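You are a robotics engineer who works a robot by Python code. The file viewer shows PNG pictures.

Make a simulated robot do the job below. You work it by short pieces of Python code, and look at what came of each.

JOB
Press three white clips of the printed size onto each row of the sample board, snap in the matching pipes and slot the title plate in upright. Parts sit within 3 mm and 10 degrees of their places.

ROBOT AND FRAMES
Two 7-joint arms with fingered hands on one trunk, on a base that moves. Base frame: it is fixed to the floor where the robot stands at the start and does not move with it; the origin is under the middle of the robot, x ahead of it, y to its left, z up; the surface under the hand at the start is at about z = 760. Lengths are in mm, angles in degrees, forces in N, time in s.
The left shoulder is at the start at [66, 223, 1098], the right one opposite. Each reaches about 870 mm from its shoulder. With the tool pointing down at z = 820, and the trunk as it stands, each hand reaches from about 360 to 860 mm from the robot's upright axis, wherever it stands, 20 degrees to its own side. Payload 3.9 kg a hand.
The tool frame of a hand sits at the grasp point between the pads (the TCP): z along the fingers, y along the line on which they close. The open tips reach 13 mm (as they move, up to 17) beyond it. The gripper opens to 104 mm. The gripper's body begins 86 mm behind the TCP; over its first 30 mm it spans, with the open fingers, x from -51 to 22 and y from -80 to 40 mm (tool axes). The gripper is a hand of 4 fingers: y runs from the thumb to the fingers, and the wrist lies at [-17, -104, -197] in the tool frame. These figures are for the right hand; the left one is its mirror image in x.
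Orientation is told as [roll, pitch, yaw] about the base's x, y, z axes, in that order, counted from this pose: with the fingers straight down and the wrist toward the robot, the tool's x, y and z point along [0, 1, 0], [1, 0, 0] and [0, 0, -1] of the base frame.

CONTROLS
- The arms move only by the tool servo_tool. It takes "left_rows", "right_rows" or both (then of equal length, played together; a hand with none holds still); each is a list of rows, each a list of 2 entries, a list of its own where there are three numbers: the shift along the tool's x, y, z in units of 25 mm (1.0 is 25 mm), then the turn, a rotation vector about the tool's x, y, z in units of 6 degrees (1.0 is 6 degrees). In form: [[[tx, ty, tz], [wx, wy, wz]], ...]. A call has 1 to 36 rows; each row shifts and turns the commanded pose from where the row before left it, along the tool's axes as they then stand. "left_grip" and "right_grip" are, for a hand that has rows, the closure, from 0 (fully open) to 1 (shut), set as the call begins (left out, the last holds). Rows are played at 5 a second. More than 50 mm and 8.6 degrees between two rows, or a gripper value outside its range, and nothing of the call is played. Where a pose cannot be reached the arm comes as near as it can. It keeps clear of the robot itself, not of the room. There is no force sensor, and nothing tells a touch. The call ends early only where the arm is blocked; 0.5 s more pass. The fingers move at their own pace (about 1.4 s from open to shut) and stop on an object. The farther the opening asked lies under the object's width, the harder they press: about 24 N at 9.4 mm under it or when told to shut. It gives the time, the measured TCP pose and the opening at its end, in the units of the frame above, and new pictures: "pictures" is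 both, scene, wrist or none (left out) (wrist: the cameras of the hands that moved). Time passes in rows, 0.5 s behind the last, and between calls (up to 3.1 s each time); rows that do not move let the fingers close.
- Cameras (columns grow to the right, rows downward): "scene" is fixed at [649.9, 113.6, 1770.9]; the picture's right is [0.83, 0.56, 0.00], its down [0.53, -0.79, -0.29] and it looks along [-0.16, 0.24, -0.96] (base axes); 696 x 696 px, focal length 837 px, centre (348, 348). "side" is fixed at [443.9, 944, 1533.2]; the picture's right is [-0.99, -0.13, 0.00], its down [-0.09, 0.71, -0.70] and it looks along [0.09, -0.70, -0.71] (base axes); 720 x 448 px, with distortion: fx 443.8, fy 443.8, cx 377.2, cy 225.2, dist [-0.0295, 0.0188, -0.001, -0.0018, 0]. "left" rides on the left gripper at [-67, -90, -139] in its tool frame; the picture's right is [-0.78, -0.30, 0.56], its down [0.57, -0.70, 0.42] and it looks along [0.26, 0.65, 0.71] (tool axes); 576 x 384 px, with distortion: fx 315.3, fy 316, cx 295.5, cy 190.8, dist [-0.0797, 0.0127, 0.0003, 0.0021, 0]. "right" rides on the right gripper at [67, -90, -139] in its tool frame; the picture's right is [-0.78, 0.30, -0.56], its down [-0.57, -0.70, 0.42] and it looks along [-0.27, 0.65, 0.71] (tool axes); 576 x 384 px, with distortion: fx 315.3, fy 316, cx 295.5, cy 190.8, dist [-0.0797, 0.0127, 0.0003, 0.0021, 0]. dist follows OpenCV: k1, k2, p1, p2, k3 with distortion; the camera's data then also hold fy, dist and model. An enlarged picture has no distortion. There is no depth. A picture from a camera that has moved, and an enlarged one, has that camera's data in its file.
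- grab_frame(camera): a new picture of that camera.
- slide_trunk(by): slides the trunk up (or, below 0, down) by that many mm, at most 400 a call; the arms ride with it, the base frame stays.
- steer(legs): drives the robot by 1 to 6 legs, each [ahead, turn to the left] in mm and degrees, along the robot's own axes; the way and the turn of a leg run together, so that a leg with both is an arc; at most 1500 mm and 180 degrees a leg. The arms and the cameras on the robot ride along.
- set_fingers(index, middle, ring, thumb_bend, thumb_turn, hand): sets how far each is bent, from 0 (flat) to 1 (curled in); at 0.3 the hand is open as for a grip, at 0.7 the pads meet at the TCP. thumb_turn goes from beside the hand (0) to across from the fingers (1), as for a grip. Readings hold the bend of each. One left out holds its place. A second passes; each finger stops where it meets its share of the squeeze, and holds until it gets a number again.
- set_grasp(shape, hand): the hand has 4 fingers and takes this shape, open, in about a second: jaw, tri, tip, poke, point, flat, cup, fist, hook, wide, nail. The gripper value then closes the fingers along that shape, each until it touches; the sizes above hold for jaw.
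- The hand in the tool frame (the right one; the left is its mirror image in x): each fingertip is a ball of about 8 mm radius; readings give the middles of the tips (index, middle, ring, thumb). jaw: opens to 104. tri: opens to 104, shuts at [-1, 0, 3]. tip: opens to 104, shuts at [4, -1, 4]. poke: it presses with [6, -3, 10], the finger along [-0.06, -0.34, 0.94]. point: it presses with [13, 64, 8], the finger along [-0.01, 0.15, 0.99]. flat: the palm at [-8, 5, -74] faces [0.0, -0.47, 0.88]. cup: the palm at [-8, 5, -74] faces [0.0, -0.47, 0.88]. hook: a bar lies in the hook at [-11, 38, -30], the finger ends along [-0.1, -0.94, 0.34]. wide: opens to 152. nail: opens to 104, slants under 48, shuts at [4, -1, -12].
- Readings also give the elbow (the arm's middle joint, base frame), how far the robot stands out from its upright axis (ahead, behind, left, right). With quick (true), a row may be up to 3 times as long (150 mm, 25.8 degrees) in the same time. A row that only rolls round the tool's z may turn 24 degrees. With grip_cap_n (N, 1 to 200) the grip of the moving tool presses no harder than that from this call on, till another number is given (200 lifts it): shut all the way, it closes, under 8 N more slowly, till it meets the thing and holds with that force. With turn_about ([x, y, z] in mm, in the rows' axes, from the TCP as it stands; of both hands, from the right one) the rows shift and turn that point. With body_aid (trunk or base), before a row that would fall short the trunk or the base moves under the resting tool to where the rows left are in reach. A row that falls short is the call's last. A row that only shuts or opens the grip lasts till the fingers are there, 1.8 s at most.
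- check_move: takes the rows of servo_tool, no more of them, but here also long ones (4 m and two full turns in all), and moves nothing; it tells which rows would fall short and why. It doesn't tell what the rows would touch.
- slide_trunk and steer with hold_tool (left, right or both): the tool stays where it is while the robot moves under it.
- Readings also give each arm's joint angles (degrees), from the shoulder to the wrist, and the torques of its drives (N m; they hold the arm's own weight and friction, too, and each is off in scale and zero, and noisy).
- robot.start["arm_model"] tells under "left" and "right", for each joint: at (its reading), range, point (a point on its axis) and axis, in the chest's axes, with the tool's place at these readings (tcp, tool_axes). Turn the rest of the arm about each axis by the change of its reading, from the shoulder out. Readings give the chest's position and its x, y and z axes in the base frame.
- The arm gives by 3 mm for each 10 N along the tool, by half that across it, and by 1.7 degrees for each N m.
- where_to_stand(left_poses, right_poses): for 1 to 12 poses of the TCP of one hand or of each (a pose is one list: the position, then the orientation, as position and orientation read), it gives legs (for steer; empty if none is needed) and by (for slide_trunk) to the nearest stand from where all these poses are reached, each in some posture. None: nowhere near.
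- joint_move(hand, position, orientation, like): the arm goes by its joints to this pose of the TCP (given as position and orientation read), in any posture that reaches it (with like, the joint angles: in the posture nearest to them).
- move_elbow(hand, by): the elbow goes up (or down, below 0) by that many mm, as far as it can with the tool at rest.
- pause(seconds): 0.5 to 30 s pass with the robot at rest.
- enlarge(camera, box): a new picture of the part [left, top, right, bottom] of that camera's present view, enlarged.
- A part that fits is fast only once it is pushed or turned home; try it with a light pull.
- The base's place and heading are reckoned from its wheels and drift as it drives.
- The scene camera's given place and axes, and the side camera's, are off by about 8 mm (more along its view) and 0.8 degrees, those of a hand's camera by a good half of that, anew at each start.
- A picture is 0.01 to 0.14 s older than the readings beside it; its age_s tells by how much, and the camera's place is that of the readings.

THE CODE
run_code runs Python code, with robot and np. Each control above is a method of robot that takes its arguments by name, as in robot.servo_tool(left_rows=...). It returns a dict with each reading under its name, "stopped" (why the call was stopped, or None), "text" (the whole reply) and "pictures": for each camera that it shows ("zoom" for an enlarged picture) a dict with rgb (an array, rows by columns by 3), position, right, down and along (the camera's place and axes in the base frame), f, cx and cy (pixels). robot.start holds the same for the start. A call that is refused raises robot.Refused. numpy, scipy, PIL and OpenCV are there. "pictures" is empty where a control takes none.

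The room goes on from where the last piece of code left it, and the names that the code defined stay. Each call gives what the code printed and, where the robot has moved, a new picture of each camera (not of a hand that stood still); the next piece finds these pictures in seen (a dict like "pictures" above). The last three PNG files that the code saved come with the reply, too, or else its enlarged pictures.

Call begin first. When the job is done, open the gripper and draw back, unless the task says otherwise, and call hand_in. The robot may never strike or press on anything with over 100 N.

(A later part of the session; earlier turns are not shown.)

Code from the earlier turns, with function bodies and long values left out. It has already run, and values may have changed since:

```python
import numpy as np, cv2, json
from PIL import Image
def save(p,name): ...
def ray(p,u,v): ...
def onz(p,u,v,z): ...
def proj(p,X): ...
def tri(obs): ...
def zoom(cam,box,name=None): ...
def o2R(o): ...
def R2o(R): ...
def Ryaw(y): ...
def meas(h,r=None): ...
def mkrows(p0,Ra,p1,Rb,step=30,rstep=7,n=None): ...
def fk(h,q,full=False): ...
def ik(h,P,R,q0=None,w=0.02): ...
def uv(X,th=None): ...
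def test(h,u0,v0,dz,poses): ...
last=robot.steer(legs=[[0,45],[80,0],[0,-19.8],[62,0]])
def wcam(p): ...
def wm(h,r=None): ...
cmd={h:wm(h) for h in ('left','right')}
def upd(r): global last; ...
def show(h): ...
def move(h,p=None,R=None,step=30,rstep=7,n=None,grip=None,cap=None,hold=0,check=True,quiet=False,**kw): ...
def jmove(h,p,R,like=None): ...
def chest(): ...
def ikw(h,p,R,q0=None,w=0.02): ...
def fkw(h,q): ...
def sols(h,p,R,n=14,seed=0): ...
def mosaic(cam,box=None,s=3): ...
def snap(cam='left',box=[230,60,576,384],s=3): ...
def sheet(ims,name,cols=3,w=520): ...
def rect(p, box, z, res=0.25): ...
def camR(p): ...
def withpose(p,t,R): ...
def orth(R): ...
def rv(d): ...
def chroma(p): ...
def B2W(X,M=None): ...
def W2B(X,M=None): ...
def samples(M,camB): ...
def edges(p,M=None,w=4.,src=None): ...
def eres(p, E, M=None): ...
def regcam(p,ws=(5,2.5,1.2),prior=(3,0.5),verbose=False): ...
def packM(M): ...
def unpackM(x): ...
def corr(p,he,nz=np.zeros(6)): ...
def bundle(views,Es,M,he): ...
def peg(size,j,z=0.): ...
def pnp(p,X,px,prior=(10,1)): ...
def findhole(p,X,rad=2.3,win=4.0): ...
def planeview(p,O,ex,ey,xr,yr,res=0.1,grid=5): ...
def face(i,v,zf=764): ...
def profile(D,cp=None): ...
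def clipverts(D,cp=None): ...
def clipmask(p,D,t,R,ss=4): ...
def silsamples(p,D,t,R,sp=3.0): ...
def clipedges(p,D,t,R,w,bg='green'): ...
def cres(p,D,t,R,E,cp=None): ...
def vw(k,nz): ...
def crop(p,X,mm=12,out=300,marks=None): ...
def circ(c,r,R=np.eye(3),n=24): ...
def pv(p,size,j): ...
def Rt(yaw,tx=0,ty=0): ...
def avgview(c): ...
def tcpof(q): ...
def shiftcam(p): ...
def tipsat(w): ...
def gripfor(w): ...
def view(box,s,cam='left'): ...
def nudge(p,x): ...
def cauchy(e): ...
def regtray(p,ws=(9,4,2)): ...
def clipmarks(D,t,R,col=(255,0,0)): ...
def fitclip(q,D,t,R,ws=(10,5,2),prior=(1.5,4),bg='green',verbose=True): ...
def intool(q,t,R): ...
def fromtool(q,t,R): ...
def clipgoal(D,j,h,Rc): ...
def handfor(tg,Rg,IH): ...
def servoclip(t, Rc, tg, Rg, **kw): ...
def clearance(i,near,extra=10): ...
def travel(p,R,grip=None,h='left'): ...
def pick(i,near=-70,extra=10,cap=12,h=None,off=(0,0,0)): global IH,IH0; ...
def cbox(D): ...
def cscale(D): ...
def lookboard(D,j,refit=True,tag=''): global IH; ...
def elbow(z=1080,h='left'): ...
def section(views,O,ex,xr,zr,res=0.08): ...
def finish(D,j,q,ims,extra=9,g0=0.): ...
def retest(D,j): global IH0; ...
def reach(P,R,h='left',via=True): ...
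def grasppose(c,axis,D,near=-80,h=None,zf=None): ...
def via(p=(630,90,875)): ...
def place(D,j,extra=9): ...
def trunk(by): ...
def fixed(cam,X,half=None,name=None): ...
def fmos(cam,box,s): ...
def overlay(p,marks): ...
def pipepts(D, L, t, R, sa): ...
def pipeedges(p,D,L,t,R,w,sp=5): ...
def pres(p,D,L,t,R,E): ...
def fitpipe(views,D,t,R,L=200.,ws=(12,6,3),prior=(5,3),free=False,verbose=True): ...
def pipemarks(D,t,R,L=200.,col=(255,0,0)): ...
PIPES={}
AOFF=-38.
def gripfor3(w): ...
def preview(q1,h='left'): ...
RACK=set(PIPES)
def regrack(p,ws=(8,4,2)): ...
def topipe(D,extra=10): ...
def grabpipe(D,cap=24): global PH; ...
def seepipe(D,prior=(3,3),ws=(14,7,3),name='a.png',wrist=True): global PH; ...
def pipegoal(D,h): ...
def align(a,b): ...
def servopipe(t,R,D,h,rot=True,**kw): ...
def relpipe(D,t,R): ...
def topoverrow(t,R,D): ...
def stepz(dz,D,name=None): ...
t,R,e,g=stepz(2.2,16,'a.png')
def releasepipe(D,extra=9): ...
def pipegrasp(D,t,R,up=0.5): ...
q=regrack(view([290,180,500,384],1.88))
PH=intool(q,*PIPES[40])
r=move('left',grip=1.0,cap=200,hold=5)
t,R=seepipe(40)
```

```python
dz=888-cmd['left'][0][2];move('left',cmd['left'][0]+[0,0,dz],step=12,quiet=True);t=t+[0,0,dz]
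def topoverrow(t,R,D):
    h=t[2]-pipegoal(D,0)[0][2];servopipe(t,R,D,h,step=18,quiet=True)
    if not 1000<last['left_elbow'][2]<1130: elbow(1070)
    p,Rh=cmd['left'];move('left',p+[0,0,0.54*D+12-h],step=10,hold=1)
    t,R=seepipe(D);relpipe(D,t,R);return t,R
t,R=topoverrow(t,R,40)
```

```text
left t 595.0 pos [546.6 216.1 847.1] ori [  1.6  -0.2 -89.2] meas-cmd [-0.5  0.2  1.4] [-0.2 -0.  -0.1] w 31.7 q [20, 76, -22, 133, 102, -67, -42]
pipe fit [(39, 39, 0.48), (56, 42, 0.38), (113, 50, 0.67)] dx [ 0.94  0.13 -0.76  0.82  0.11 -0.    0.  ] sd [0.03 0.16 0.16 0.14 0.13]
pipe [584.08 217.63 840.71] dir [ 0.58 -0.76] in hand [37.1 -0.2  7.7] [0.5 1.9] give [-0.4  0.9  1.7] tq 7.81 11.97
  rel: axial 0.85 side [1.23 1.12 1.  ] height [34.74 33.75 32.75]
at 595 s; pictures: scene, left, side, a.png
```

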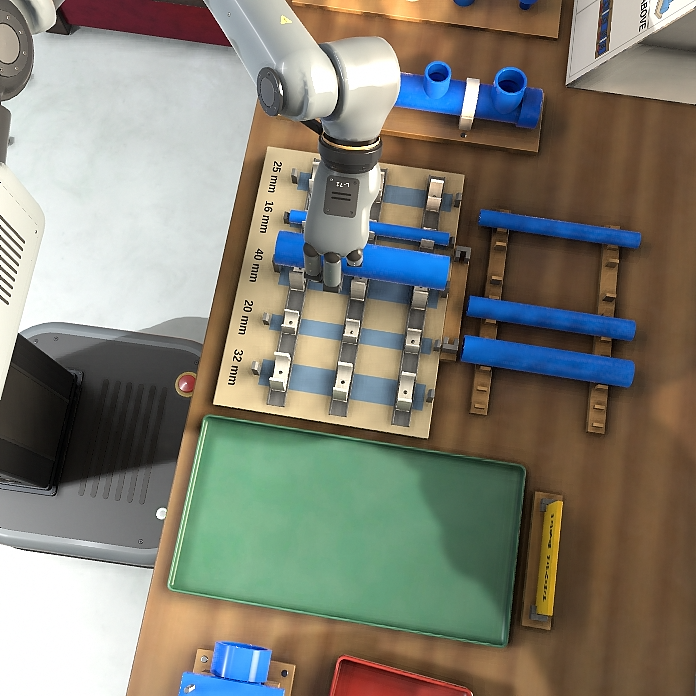

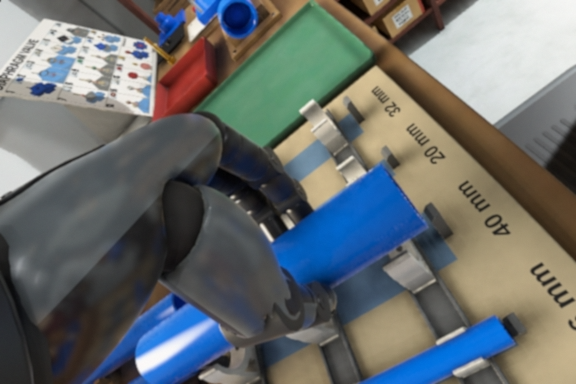

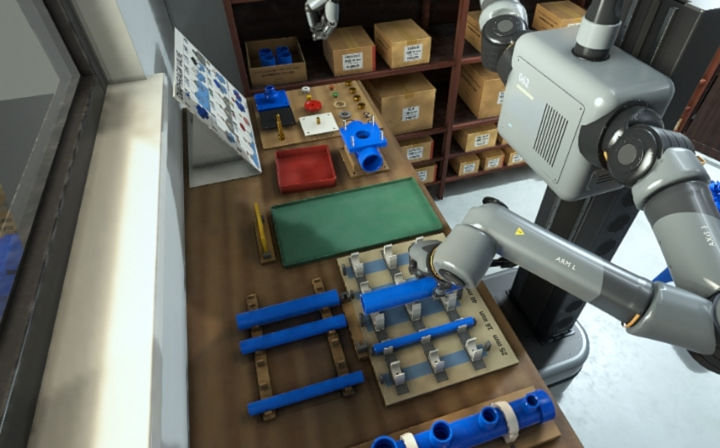

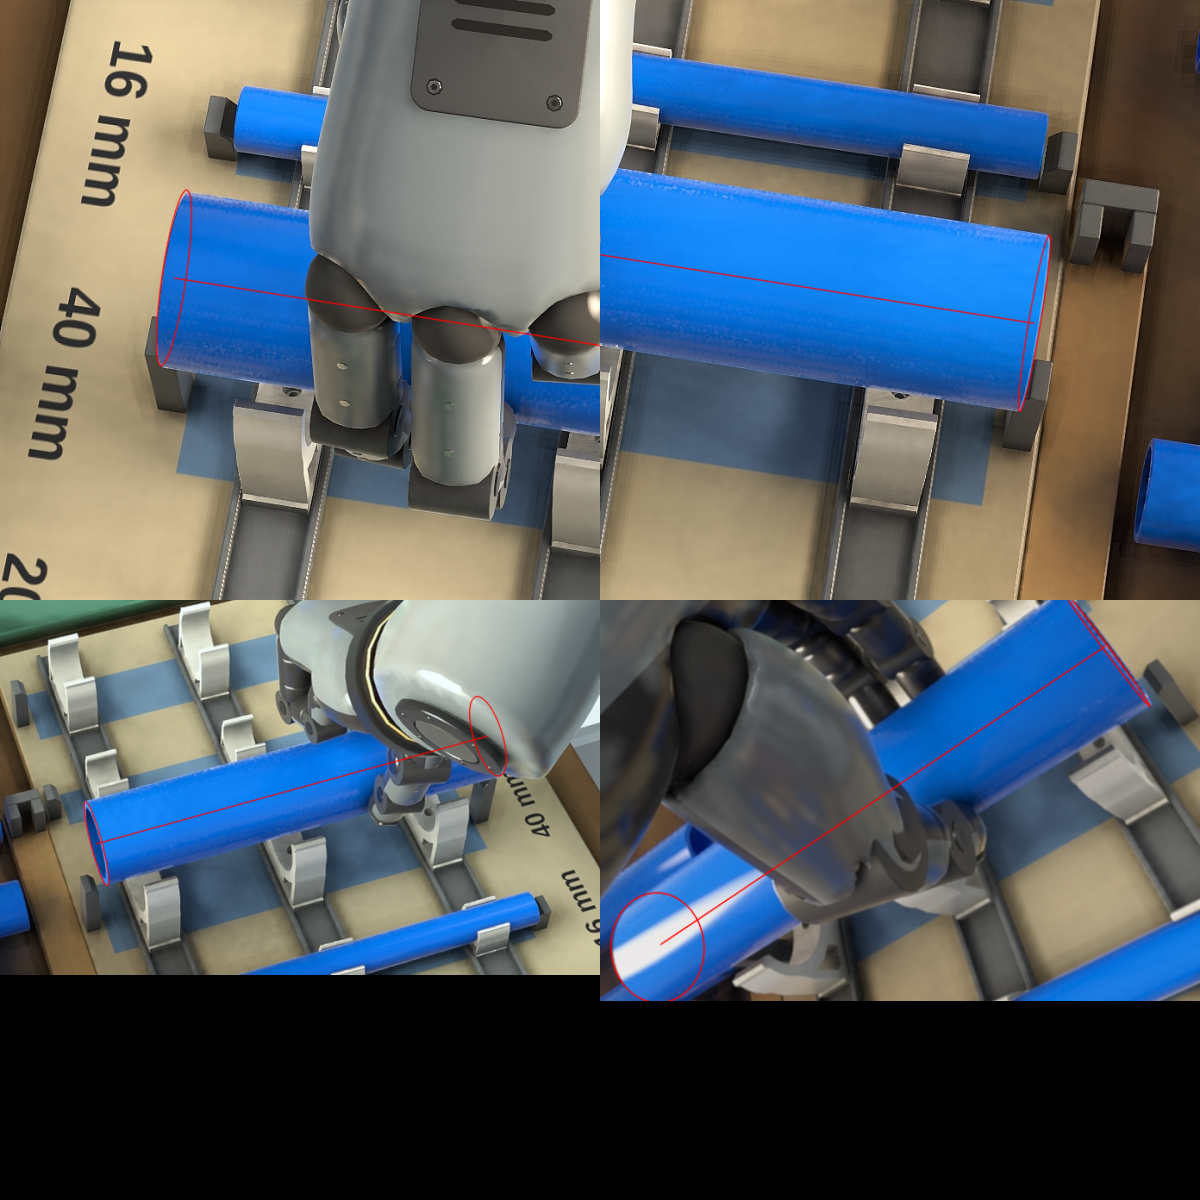

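```python
def give(t): return (t-(cmd['left'][0]+cmd['left'][1]@PH[0]))[2]
def lowerpipe(t,R,D):
    for k in range(3):
        servopipe(t,R,D,0.54*D+2,step=2.5,hold=1,quiet=True);t,R=seepipe(D,ws=(10,5,2));e=relpipe(D,t,R)
        if abs(e[1,0])<1.0 and np.abs(e[:,1]).max()<0.8 and np.ptp(e[:,2])<1.5: break
    g0=give(t)
    for h in np.linspace(0.54*D+2,3.5,2+int(D/16))[1:]:
        servopipe(t,R,D,h,rot=False,step=1.8,hold=1,quiet=True);t,R=seepipe(D,ws=(10,5,2));e=relpipe(D,t,R)
        assert give(t)-g0<3,'resists'
    return t,R,g0
t,R,g0=lowerpipe(t,R,40);print(g0)
```

```text
pipe fit [(39, 37, 0.41), (66, 44, 0.23), (90, 44, 0.54)] dx [-0.77  0.37  0.62  0.94  0.4  -0.    0.  ] sd [0.02 0.06 0.11 0.11 0.06]
pipe [582.77 216.44 830.29] dir [ 0.87 -0.72] in hand [36.3 -0.8  7.1] [0.5 2.2] give [-0.1  0.2  0.9] tq 7.96 12.1
  rel: axial -0.46 side [-0.33 -0.06  0.21] height [24.28 23.33 22.38]
pipe fit [(42, 40, 0.37), (70, 45, 0.24), (108, 49, 0.81)] dx [-0.25  0.2   0.4   0.24  0.33 -0.    0.  ] sd [0.02 0.07 0.11 0.1  0.07]
pipe [583.27 216.42 830.85] dir [0.73 0.56] in hand [36.4 -0.8  7.3] [1.1 2. ] give [-0.2  0.2  1.3] tq 7.88 11.89
  rel: axial 0.04 side [-0.17 -0.09  0.  ] height [23.16 23.89 24.62]
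pipe fit [(44, 39, 0.36), (79, 45, 0.24), (86, 39, 0.63)] dx [-0.29 -0.01  0.11  0.78  1.09 -0.    0.  ] sd [0.03 0.05 0.11 0.11 0.05]
pipe [582.74 216.72 823.41] dir [0.88 0.22] in hand [36.5 -0.3  7.4] [0.9 2.1] give [-0.7  0.9  0.9] tq 8.5 11.83
  rel: axial -0.49 side [-0.06  0.22  0.5 ] height [16.16 16.45 16.74]
pipe fit [(44, 38, 0.26), (78, 44, 0.31), (85, 41, 0.62)] dx [ 0.17  0.7  -0.03  0.6   0.89 -0.    0.  ] sd [0.02 0.05 0.11 0.11 0.05]
pipe [582.91 216.55 817.03] dir [0.88 0.25] in hand [37.3 -0.9  7.6] [0.3 2.5] give [-1.9  0.4  1. ] tq 7.79 11.66
  rel: axial -0.33 side [-0.23  0.05  0.32] height [ 9.74 10.06 10.39]
pipe fit [(41, 38, 0.41), (72, 48, 0.28), (79, 37, 0.95)] dx [-1.81 -0.61 -1.15  2.7   0.72 -0.    0.  ] sd [0.03 0.07 0.14 0.17 0.08]
pipe [583.94 215.76 809.72] dir [ 1.14 -2.12] in hand [36.2 -0.8  8.9] [0.3 4.6] give [-0.1 -0.3  1.6] tq 7.91 11.26
  rel: axial 0.69 side [-1.38 -0.76 -0.13] height [ 5.53  2.75 -0.02]
1.3198881811107412
at 600 s; pictures: scene, left, side, a.png
```

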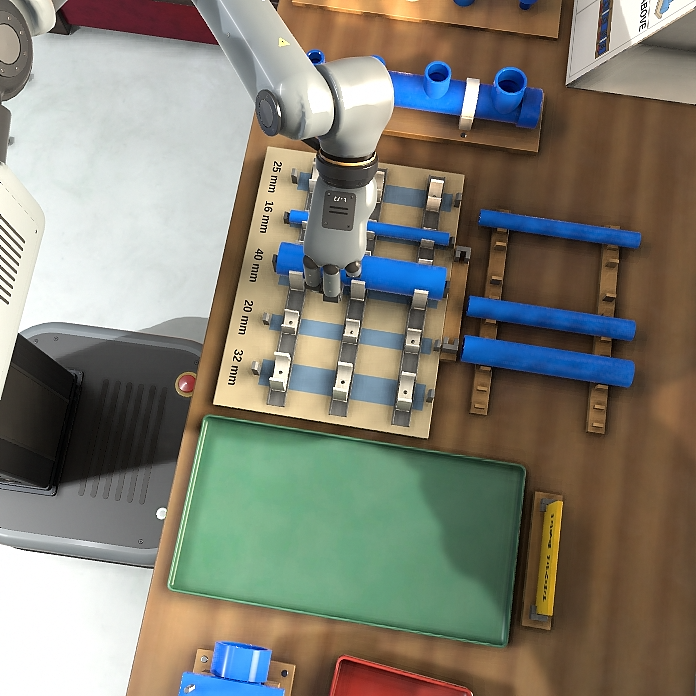

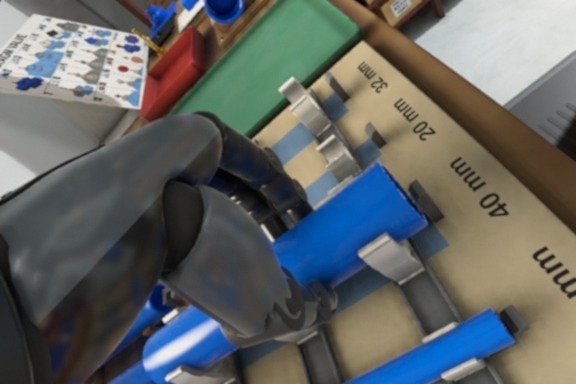

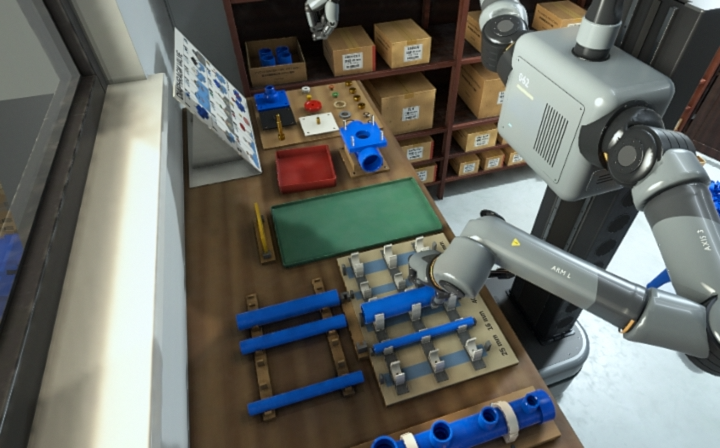

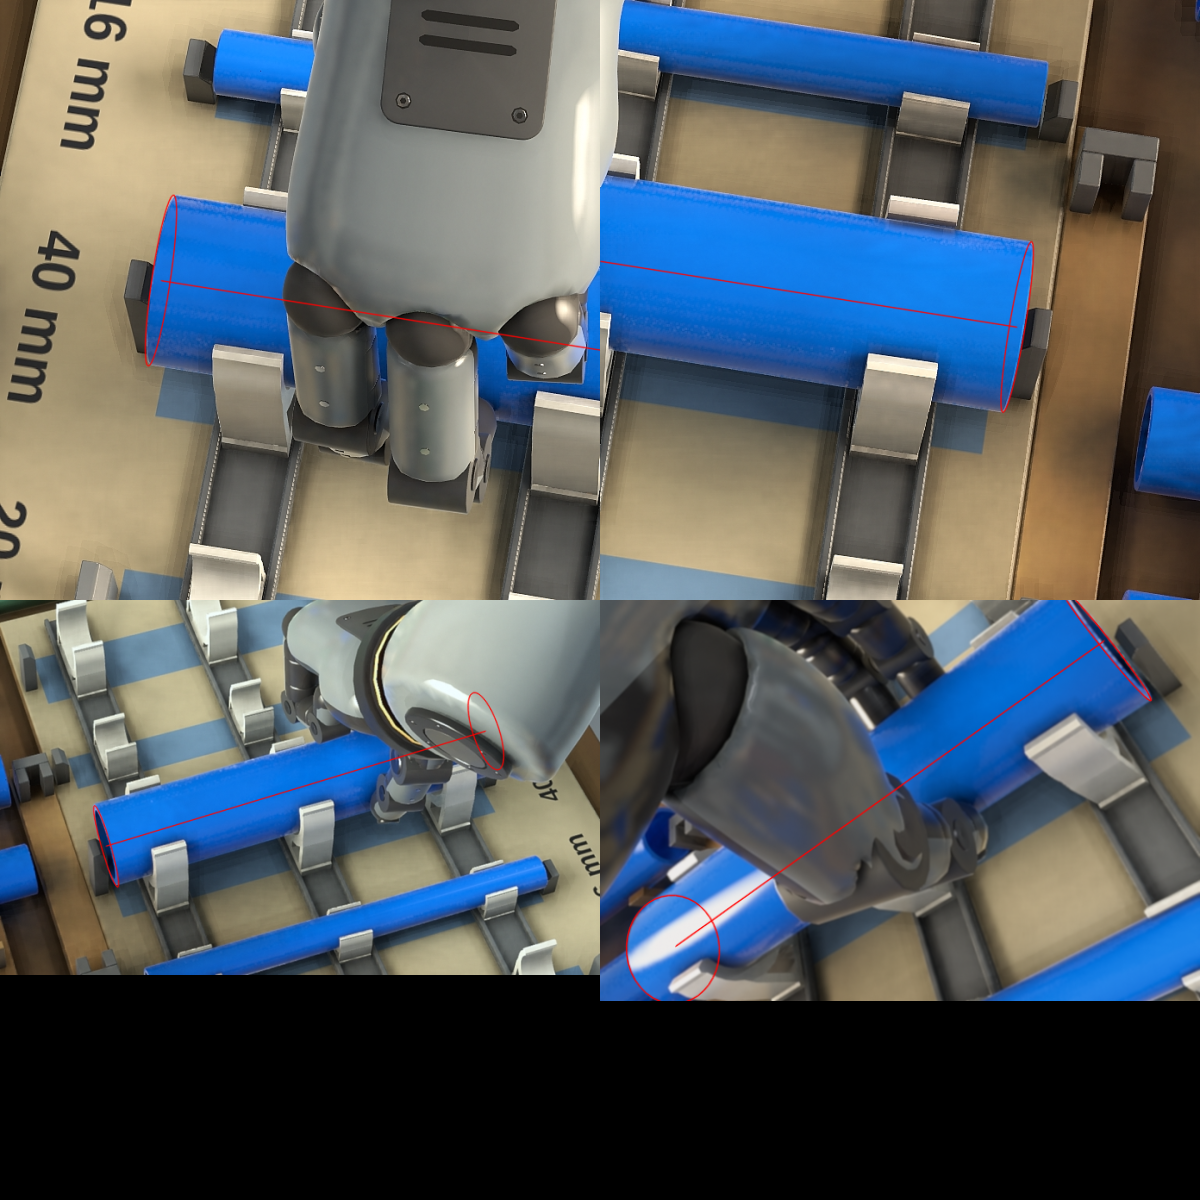

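```python
for k in range(5):
    t,R,e,g=stepz(-2,40,'a.png')
    if g-g0>4.3: break
```

```text
pipe fit [(41, 37, 0.37), (73, 48, 0.31), (73, 39, 0.82)] dx [-0.85  0.13  1.57 -0.63  0.8  -0.    0.  ] sd [0.03 0.06 0.12 0.15 0.07]
pipe [583.47 215.96 808.09] dir [ 1.22 -0.9 ] in hand [36.1 -1.1  8.2] [0.3 3.6] give [-0.5 -0.4  1.2] tq 7.36 11.52
  rel: axial 0.23 side [-1.26 -0.54  0.17] height [ 2.31  1.13 -0.05]
pipe fit [(41, 37, 0.32), (72, 49, 0.3), (64, 38, 0.71)] dx [-0.7  -0.1   0.97  0.23  0.69 -0.    0.  ] sd [0.03 0.06 0.13 0.16 0.07]
pipe [583.21 216.35 808.04] dir [ 1.23 -0.69] in hand [36.1 -1.4  7.9] [0.4 3.3] give [-0.7 -0.3  3. ] tq 7.54 10.31
  rel: axial -0.03 side [-0.89 -0.16  0.58] height [1.98 1.08 0.18]
pipe fit [(41, 37, 0.37), (73, 49, 0.3), (66, 38, 0.73)] dx [-0.18 -0.22  0.83  0.4   0.91 -0.    0.  ] sd [0.03 0.06 0.13 0.15 0.07]
pipe [583.22 216.34 808.03] dir [ 1.19 -0.59] in hand [36.  -1.1  7.8] [0.2 3.4] give [-0.6 -0.   4.8] tq 5.91 8.37
  rel: axial -0.02 side [-0.84 -0.16  0.52] height [1.84 1.07 0.3 ]
pipe fit [(41, 37, 0.32), (73, 49, 0.29), (65, 38, 0.77)] dx [-0.41 -0.14  0.87  0.49  0.68 -0.    0.  ] sd [0.03 0.06 0.13 0.15 0.07]
pipe [583.21 216.32 808.04] dir [ 1.18 -0.63] in hand [36.1 -1.2  7.6] [0.3 3.5] give [-0.7 -0.2  6.6] tq 5.12 6.19
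  rel: axial -0.02 side [-0.85 -0.19  0.48] height [1.9  1.08 0.26]
at 603 s; pictures: scene, left, side, a.png
```

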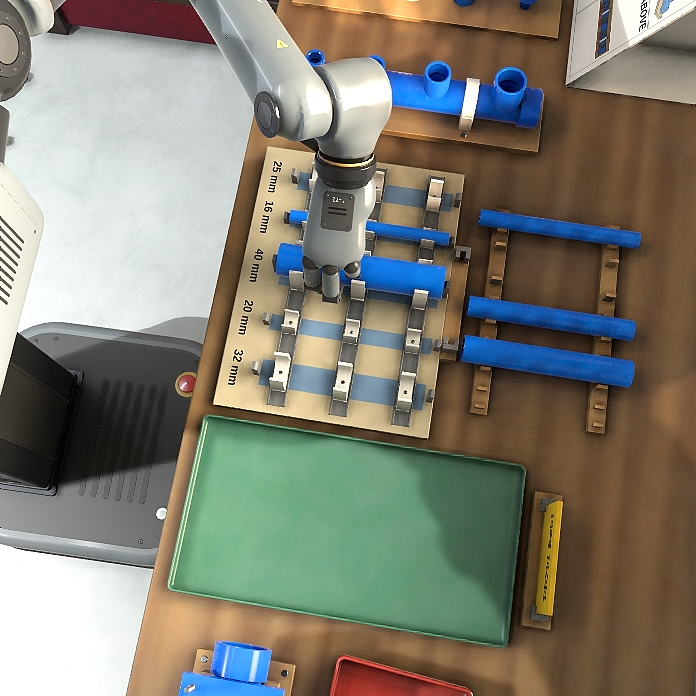

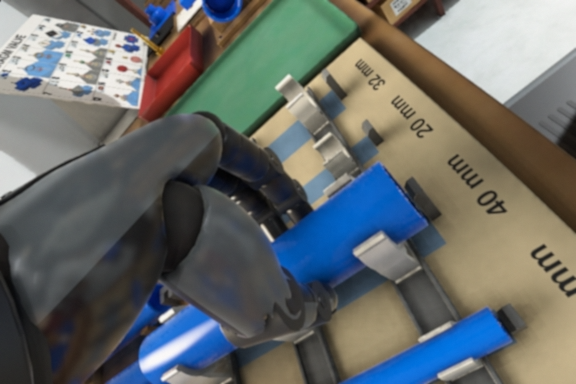

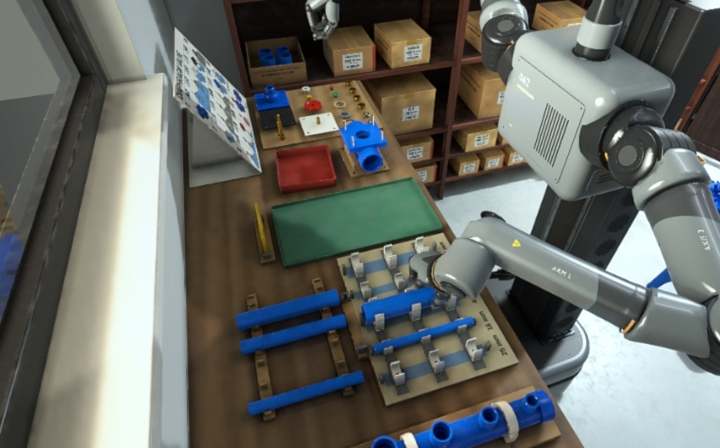

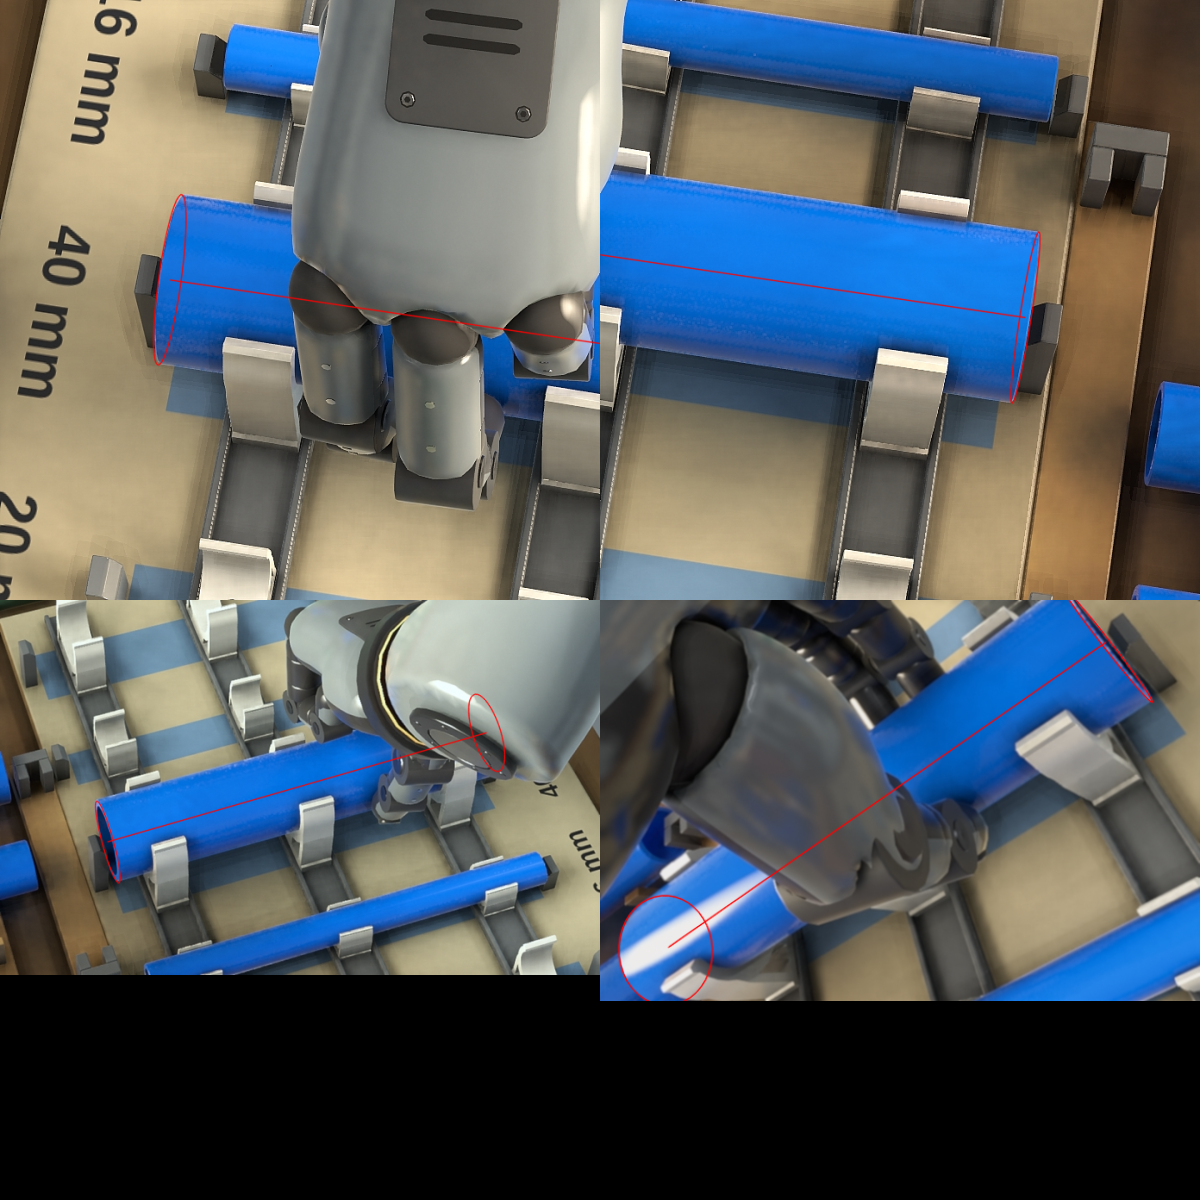

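```python
def pulltest(D,g,g0,h0):
    t,R,e,g=stepz(g-g0+1.2,D);t,R,e,g=stepz(2.4,D)
    print('pull mm',round(g0-g,2),'pipe rose',round(e[1,2]-h0,2))
    assert e[1,2]-h0<0.5 and g0-g>1.0,'not fast'
    move('left',cmd['left'][0]+[0,0,g-g0-0.5],step=1.3,quiet=True)
pulltest(40,g,g0,e[1,2])
releasepipe(40)
q,e=topipe(20)
```

```text
pipe fit [(41, 36, 0.33), (75, 49, 0.32), (66, 39, 0.76)] dx [-0.17 -0.49  0.15 -0.    0.63 -0.    0.  ] sd [0.03 0.06 0.13 0.15 0.07]
pipe [583.21 216.32 808.05] dir [ 1.17 -0.66] in hand [36.9 -0.8  8.4] [0.5 3.2] give [-1.5  0.3  0.9] tq 9.63 14.79
  rel: axial -0.02 side [-0.85 -0.18  0.48] height [1.95 1.09 0.23]
pipe fit [(42, 37, 0.3), (70, 48, 0.33), (61, 37, 0.72)] dx [-1.77 -0.05  0.08  0.36  0.9  -0.    0.  ] sd [0.03 0.06 0.13 0.16 0.07]
pipe [583.2  216.33 808.06] dir [ 1.21 -0.71] in hand [36.  -0.9  8.6] [0.4 3. ] give [-0.6  0.2 -1.3] tq 10.7 15.67
  rel: axial -0.03 side [-0.88 -0.18  0.53] height [2.03 1.1  0.17]
pull mm 2.6 pipe rose 0.02
left t 610.5 pos [547.4 214.4 882.5] ori [  3.    0.  -89.2] meas-cmd [-0.1 -0.3  2.5] [0.  0.1 0. ] w 49.6 q [21, 78, -17, 135, 105, -68, -40]
left t 612.7 pos [777.2 324.9 882.3] ori [  0.1  -0.1 -89.5] meas-cmd [-0.9  0.   2.3] [-0.1 -0.1 -0.2] w 31.9 q [60, 49, -33, 61, 100, -93, -72]
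rack reg [(20, 84)] [ 0.89 -0.55  0.34 -0.   -0.    0.  ]
true-cmd [ 1.   -0.73  0.62]
rack reg [(20, 81)] [ 0.86  0.11 -0.06  0.   -0.    0.  ]
at grasp [-0.09  0.67  2.  ]
at 617 s; pictures: scene, left, side, 1854_zoom.png, 1857_zoom.png, 1858_zoom.png
```

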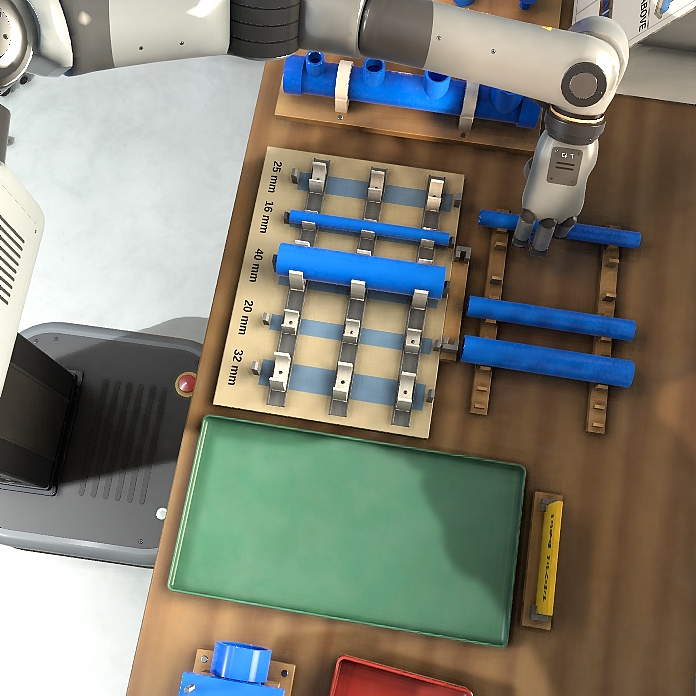

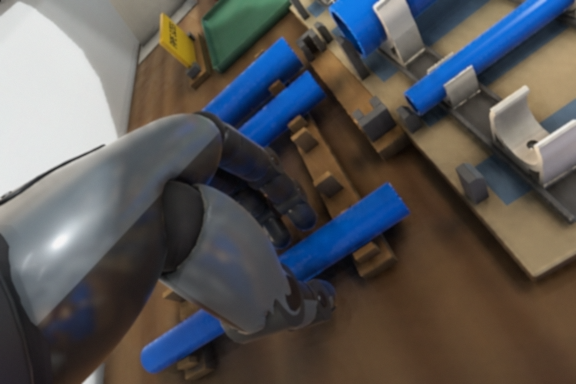

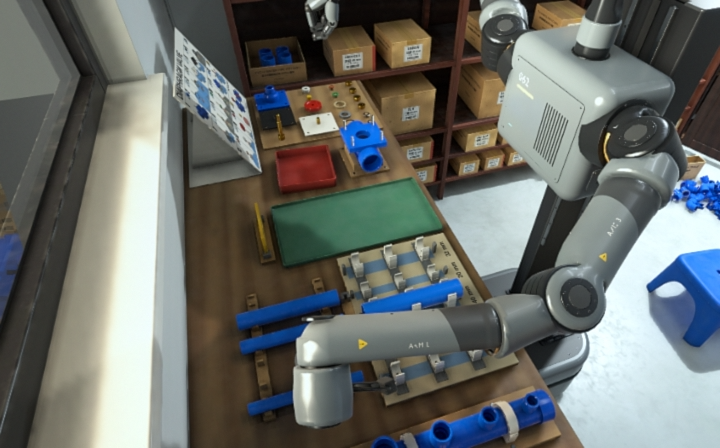

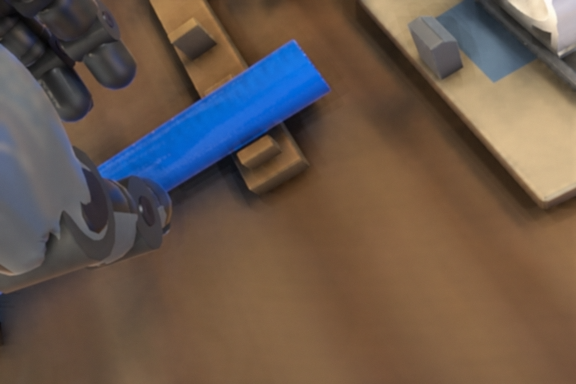

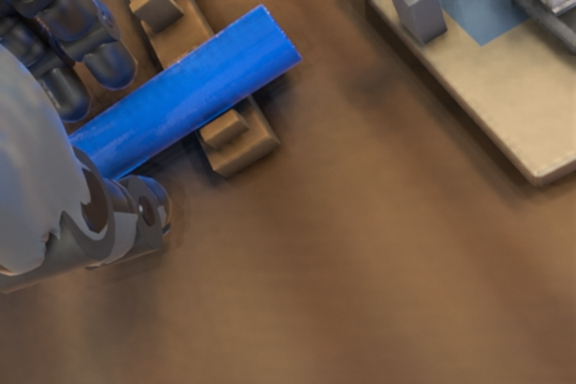

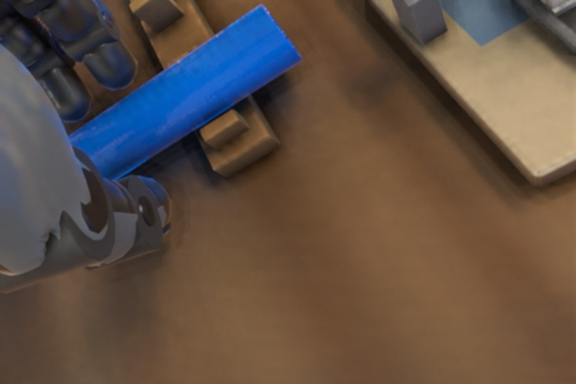

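```python
move('left',cmd['left'][0]-e+[2,0,0],step=2,quiet=True)
def grabpipe(D,cap=200):
    global PH
    q=regrack(view([290,180,500,384],1.88));PH=intool(q,*PIPES[D]);print('in tool',PH[0])
    r=move('left',grip=1.0,cap=cap,hold=5);print(r['left_fingertips'])
    RACK.discard(D)
    move('left',cmd['left'][0]+[0,0,10],step=3,hold=1,quiet=True)
    t,R=seepipe(D)
    assert abs(np.degrees(R[2,0]))<4
    dz=885-cmd['left'][0][2];move('left',cmd['left'][0]+[0,0,dz],step=12,quiet=True)
    return t+[0,0,dz],R
t,R=grabpipe(20)
t,R=topoverrow(t,R,20)
```

```text
rack reg [(20, 75)] [ 0.54 -0.41  0.28 -0.    0.    0.  ]
in tool [37.04 -1.35  2.91]
left t 619.6 pos [780.4 324.3 782.6] ori [  0.1   0.  -89.5] meas-cmd [ 1.3 -0.7  0.9] [ 0.  -0.1 -0.2] w 13.7 q [55, 42, -35, 53, 96, -87, -81]
[[-8.4, 13.7, 4.1], [11.0, 13.3, 2.2], [30.0, -6.8, -61.7], [0.0, -15.8, 2.3]]
pipe fit [(56, 35, 0.29), (105, 59, 0.34), (167, 108, 0.43)] dx [-0.18 -0.16 -0.17  1.41  0.37  0.    0.  ] sd [0.03 0.05 0.09 0.07 0.03]
pipe [816.04 326.02 789.45] dir [ 1.06 -1.42] in hand [37.2 -1.4  3.8] [-0.4  1.8] give [-0.3 -0.8  1.6] tq 15.84 9.57
left t 629.2 pos [547.6 145.8 816.2] ori [  1.3  -0.2 -89.8] meas-cmd [ 0.5 -0.4  1.8] [-0.2  0.1 -0.1] w 12.5 q [28, 65, -37, 133, 87, -65, -32]
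pipe fit [(60, 49, 0.52), (111, 51, 0.39), (112, 38, 0.36)] dx [ 0.2   0.23 -0.68 -0.03 -0.4  -0.    0.  ] sd [0.03 0.06 0.12 0.12 0.06]
pipe [584.77 147.74 812.99] dir [ 0.18 -0.4 ] in hand [37.7 -1.6  4.6] [0.5 1.6] give [-0.2 -0.3  2.2] tq 9.34 10.88
  rel: axial 0.73 side [1.34 0.7  0.06] height [23.22 22.7  22.18]
at 629 s; pictures: scene, left, side, a.png
```

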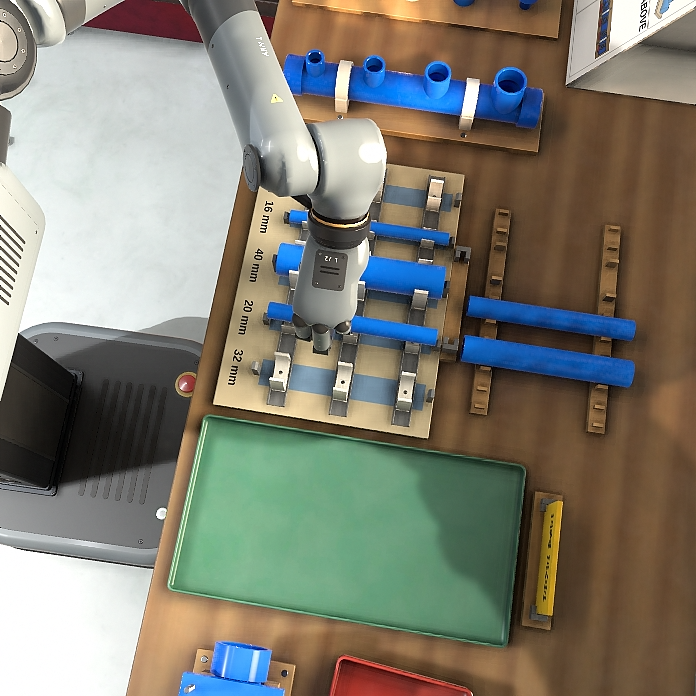

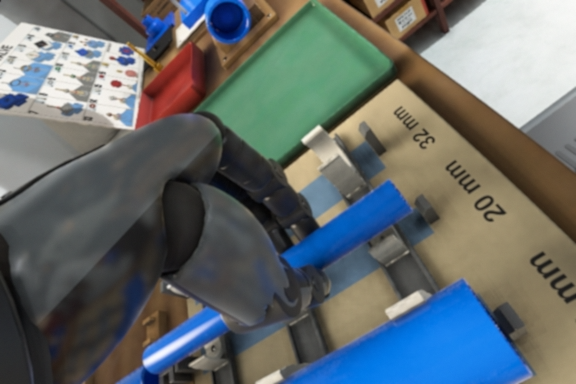

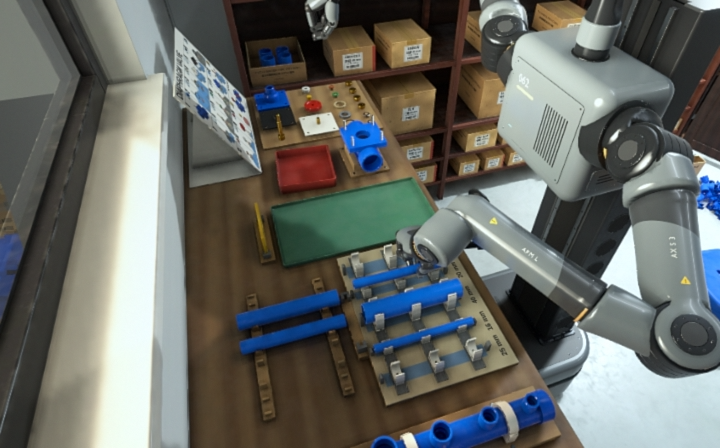

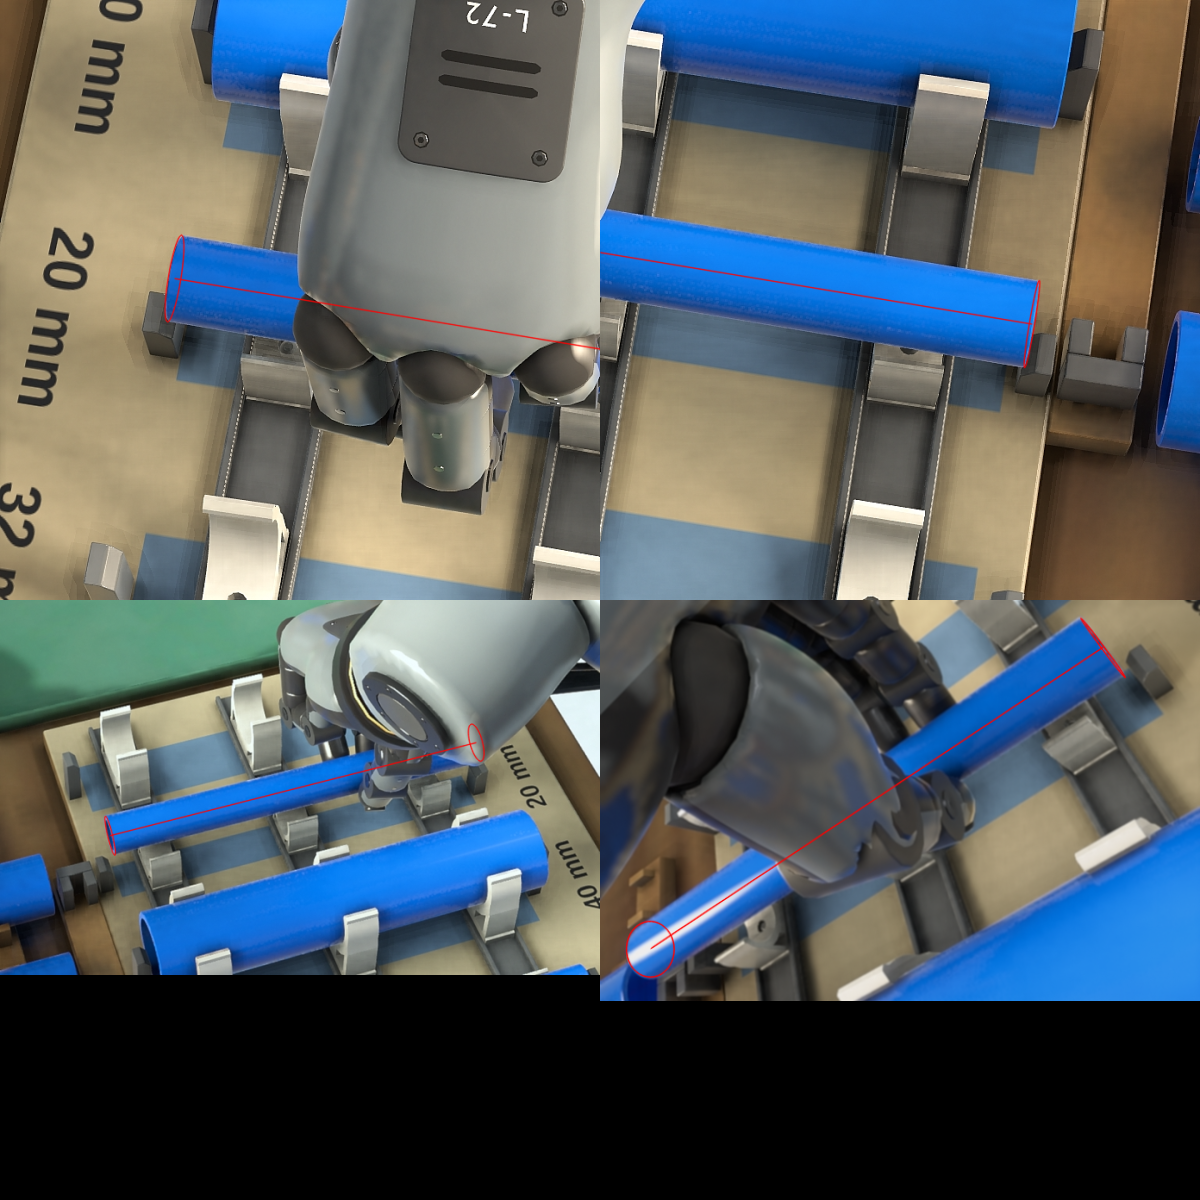

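```python
def presspipe(D,g0):
    for k in range(7):
        t,R,e,g=stepz(-2,D,'a.png')
        if g-g0>4.0: break
    assert np.abs(e[:,2]).max()<2.5,'not seated'
    pulltest(D,g,g0,e[1,2])
t,R,g0=lowerpipe(t,R,20);print('g0',g0)
presspipe(20,g0)
```

```text
pipe fit [(60, 50, 0.45), (90, 52, 0.33), (117, 42, 0.48)] dx [-0.63  0.72  0.18  0.44  1.47 -0.    0.  ] sd [0.02 0.05 0.11 0.11 0.04]
pipe [583.92 147.15 803.78] dir [ 1.66 -0.6 ] in hand [37.4 -2.6  4.4] [-0.6  1.6] give [ 0.  -1.2  2.7] tq 8.58 10.84
  rel: axial -0.12 side [-1.18  0.12  1.42] height [14.29 13.5  12.71]
pipe fit [(53, 46, 0.51), (90, 49, 0.35), (119, 46, 0.34)] dx [ 0.23 -0.31  0.59  0.31  0.36 -0.    0.  ] sd [0.02 0.04 0.09 0.09 0.04]
pipe [583.73 147.76 802.87] dir [0.76 0.34] in hand [37.4 -2.3  4.5] [-0.9  1.6] give [-0.3 -0.2  2.6] tq 9.14 10.71
  rel: axial -0.31 side [0.62 0.74 0.85] height [12.15 12.59 13.03]
pipe fit [(55, 48, 0.4), (88, 49, 0.39), (114, 44, 0.33)] dx [ 0.29 -0.01  0.72  0.35  0.15 -0.    0.  ] sd [0.02 0.04 0.1  0.09 0.04]
pipe [583.74 147.66 802.92] dir [0.77 0.26] in hand [37.4 -2.3  4.5] [-0.8  1.6] give [-0.6  0.5  2.4] tq 8.84 11.32
  rel: axial -0.3 side [0.49 0.63 0.77] height [12.29 12.63 12.98]
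pipe fit [(55, 49, 0.53), (88, 46, 0.4), (109, 45, 0.23)] dx [-0.83  0.05  0.09  0.02  0.28 -0.    0.  ] sd [0.02 0.04 0.09 0.1  0.04]
pipe [584.07 146.43 798.41] dir [0.89 0.56] in hand [37.4 -2.4  4.5] [-0.9  1.4] give [-0.5 -0.2  2.4] tq 8.4 11.34
  rel: axial 0.02 side [-0.89 -0.6  -0.31] height [7.39 8.12 8.85]
pipe fit [(54, 48, 0.44), (80, 46, 0.48), (97, 39, 0.36)] dx [ 0.06 -0.14  1.2   0.25 -0.13 -0.    0.  ] sd [0.03 0.04 0.1  0.11 0.05]
pipe [584.24 146.75 793.85] dir [0.57 0.53] in hand [37.8 -2.7  3.9] [-0.1  1.6] give [-0.7 -0.8  1.9] tq 9.12 10.66
  rel: axial 0.19 side [-0.16 -0.29 -0.41] height [2.88 3.57 4.26]
g0 2.431414618070903
pipe fit [(54, 49, 0.47), (73, 46, 0.34), (101, 42, 0.49)] dx [-0.68 -0.13  0.43  0.45  0.57 -0.    0.  ] sd [0.02 0.04 0.1  0.1  0.04]
pipe [585.26 146.81 791.78] dir [0.54 0.18] in hand [37.7 -2.9  4. ] [-0.  2.] give [ 0.3 -0.9  1.9] tq 8.95 11.28
  rel: axial 1.22 side [-0.07 -0.24 -0.41] height [1.26 1.49 1.73]
pipe fit [(52, 48, 0.51), (72, 45, 0.3), (98, 42, 0.71)] dx [-0.72 -0.3  -0.31  0.45  0.8  -0.    0.  ] sd [0.02 0.05 0.11 0.11 0.05]
pipe [585.33 146.71 791.01] dir [ 0.69 -0.22] in hand [37.8 -2.8  4.5] [-0.2  2.2] give [ 0.3 -0.9  3.6] tq 8.45 10.88
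  rel: axial 1.28 side [-0.36 -0.34 -0.31] height [1.01 0.72 0.44]
pipe fit [(53, 48, 0.53), (70, 45, 0.38), (94, 37, 0.48)] dx [-0.48  0.05 -0.17  0.3   0.64 -0.    0.  ] sd [0.03 0.04 0.1  0.11 0.04]
pipe [584.14 146.88 790.91] dir [ 0.79 -0.14] in hand [37.7 -2.9  4.1] [-0.5  2.2] give [-0.8 -0.8  5.2] tq 7.6 8.29
  rel: axial 0.09 side [-0.31 -0.15  0.01] height [0.81 0.63 0.45]
pipe fit [(52, 49, 0.52), (71, 45, 0.4), (94, 37, 0.46)] dx [-0.33  0.06 -0.28  0.34  0.36 -0.    0.  ] sd [0.03 0.04 0.1  0.11 0.05]
pipe [584.14 146.89 790.89] dir [ 0.79 -0.12] in hand [37.8 -2.9  4. ] [-0.5  2.2] give [-0.9 -0.9  7.1] tq 6.82 7.16
  rel: axial 0.09 side [-0.3  -0.14  0.02] height [0.77 0.61 0.45]
pipe fit [(52, 47, 0.44), (74, 47, 0.46), (91, 34, 0.55)] dx [-0.03 -0.43 -0.3   0.29  0.35 -0.    0.  ] sd [0.03 0.04 0.11 0.12 0.05]
pipe [584.12 146.88 790.95] dir [ 0.76 -0.32] in hand [37.8 -3.1  4.6] [-0.3  2.2] give [-0.9 -1.   1.9] tq 8.99 11.95
  rel: axial 0.07 side [-0.27 -0.15 -0.04] height [1.08 0.67 0.25]
pipe fit [(52, 49, 0.48), (74, 47, 0.38), (90, 33, 0.49)] dx [-0.52 -1.15 -0.73  0.11  0.52 -0.    0.  ] sd [0.03 0.04 0.1  0.11 0.05]
pipe [584.13 146.9  790.91] dir [ 0.75 -0.3 ] in hand [37.7 -2.7  5.4] [-0.5  2. ] give [-0.8 -0.6  0.3] tq 10.75 14.33
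  rel: axial 0.09 side [-0.24 -0.14 -0.03] height [1.03 0.63 0.23]
pull mm 2.18 pipe rose 0.02
at 640 s; pictures: scene, left, side, a.png
```

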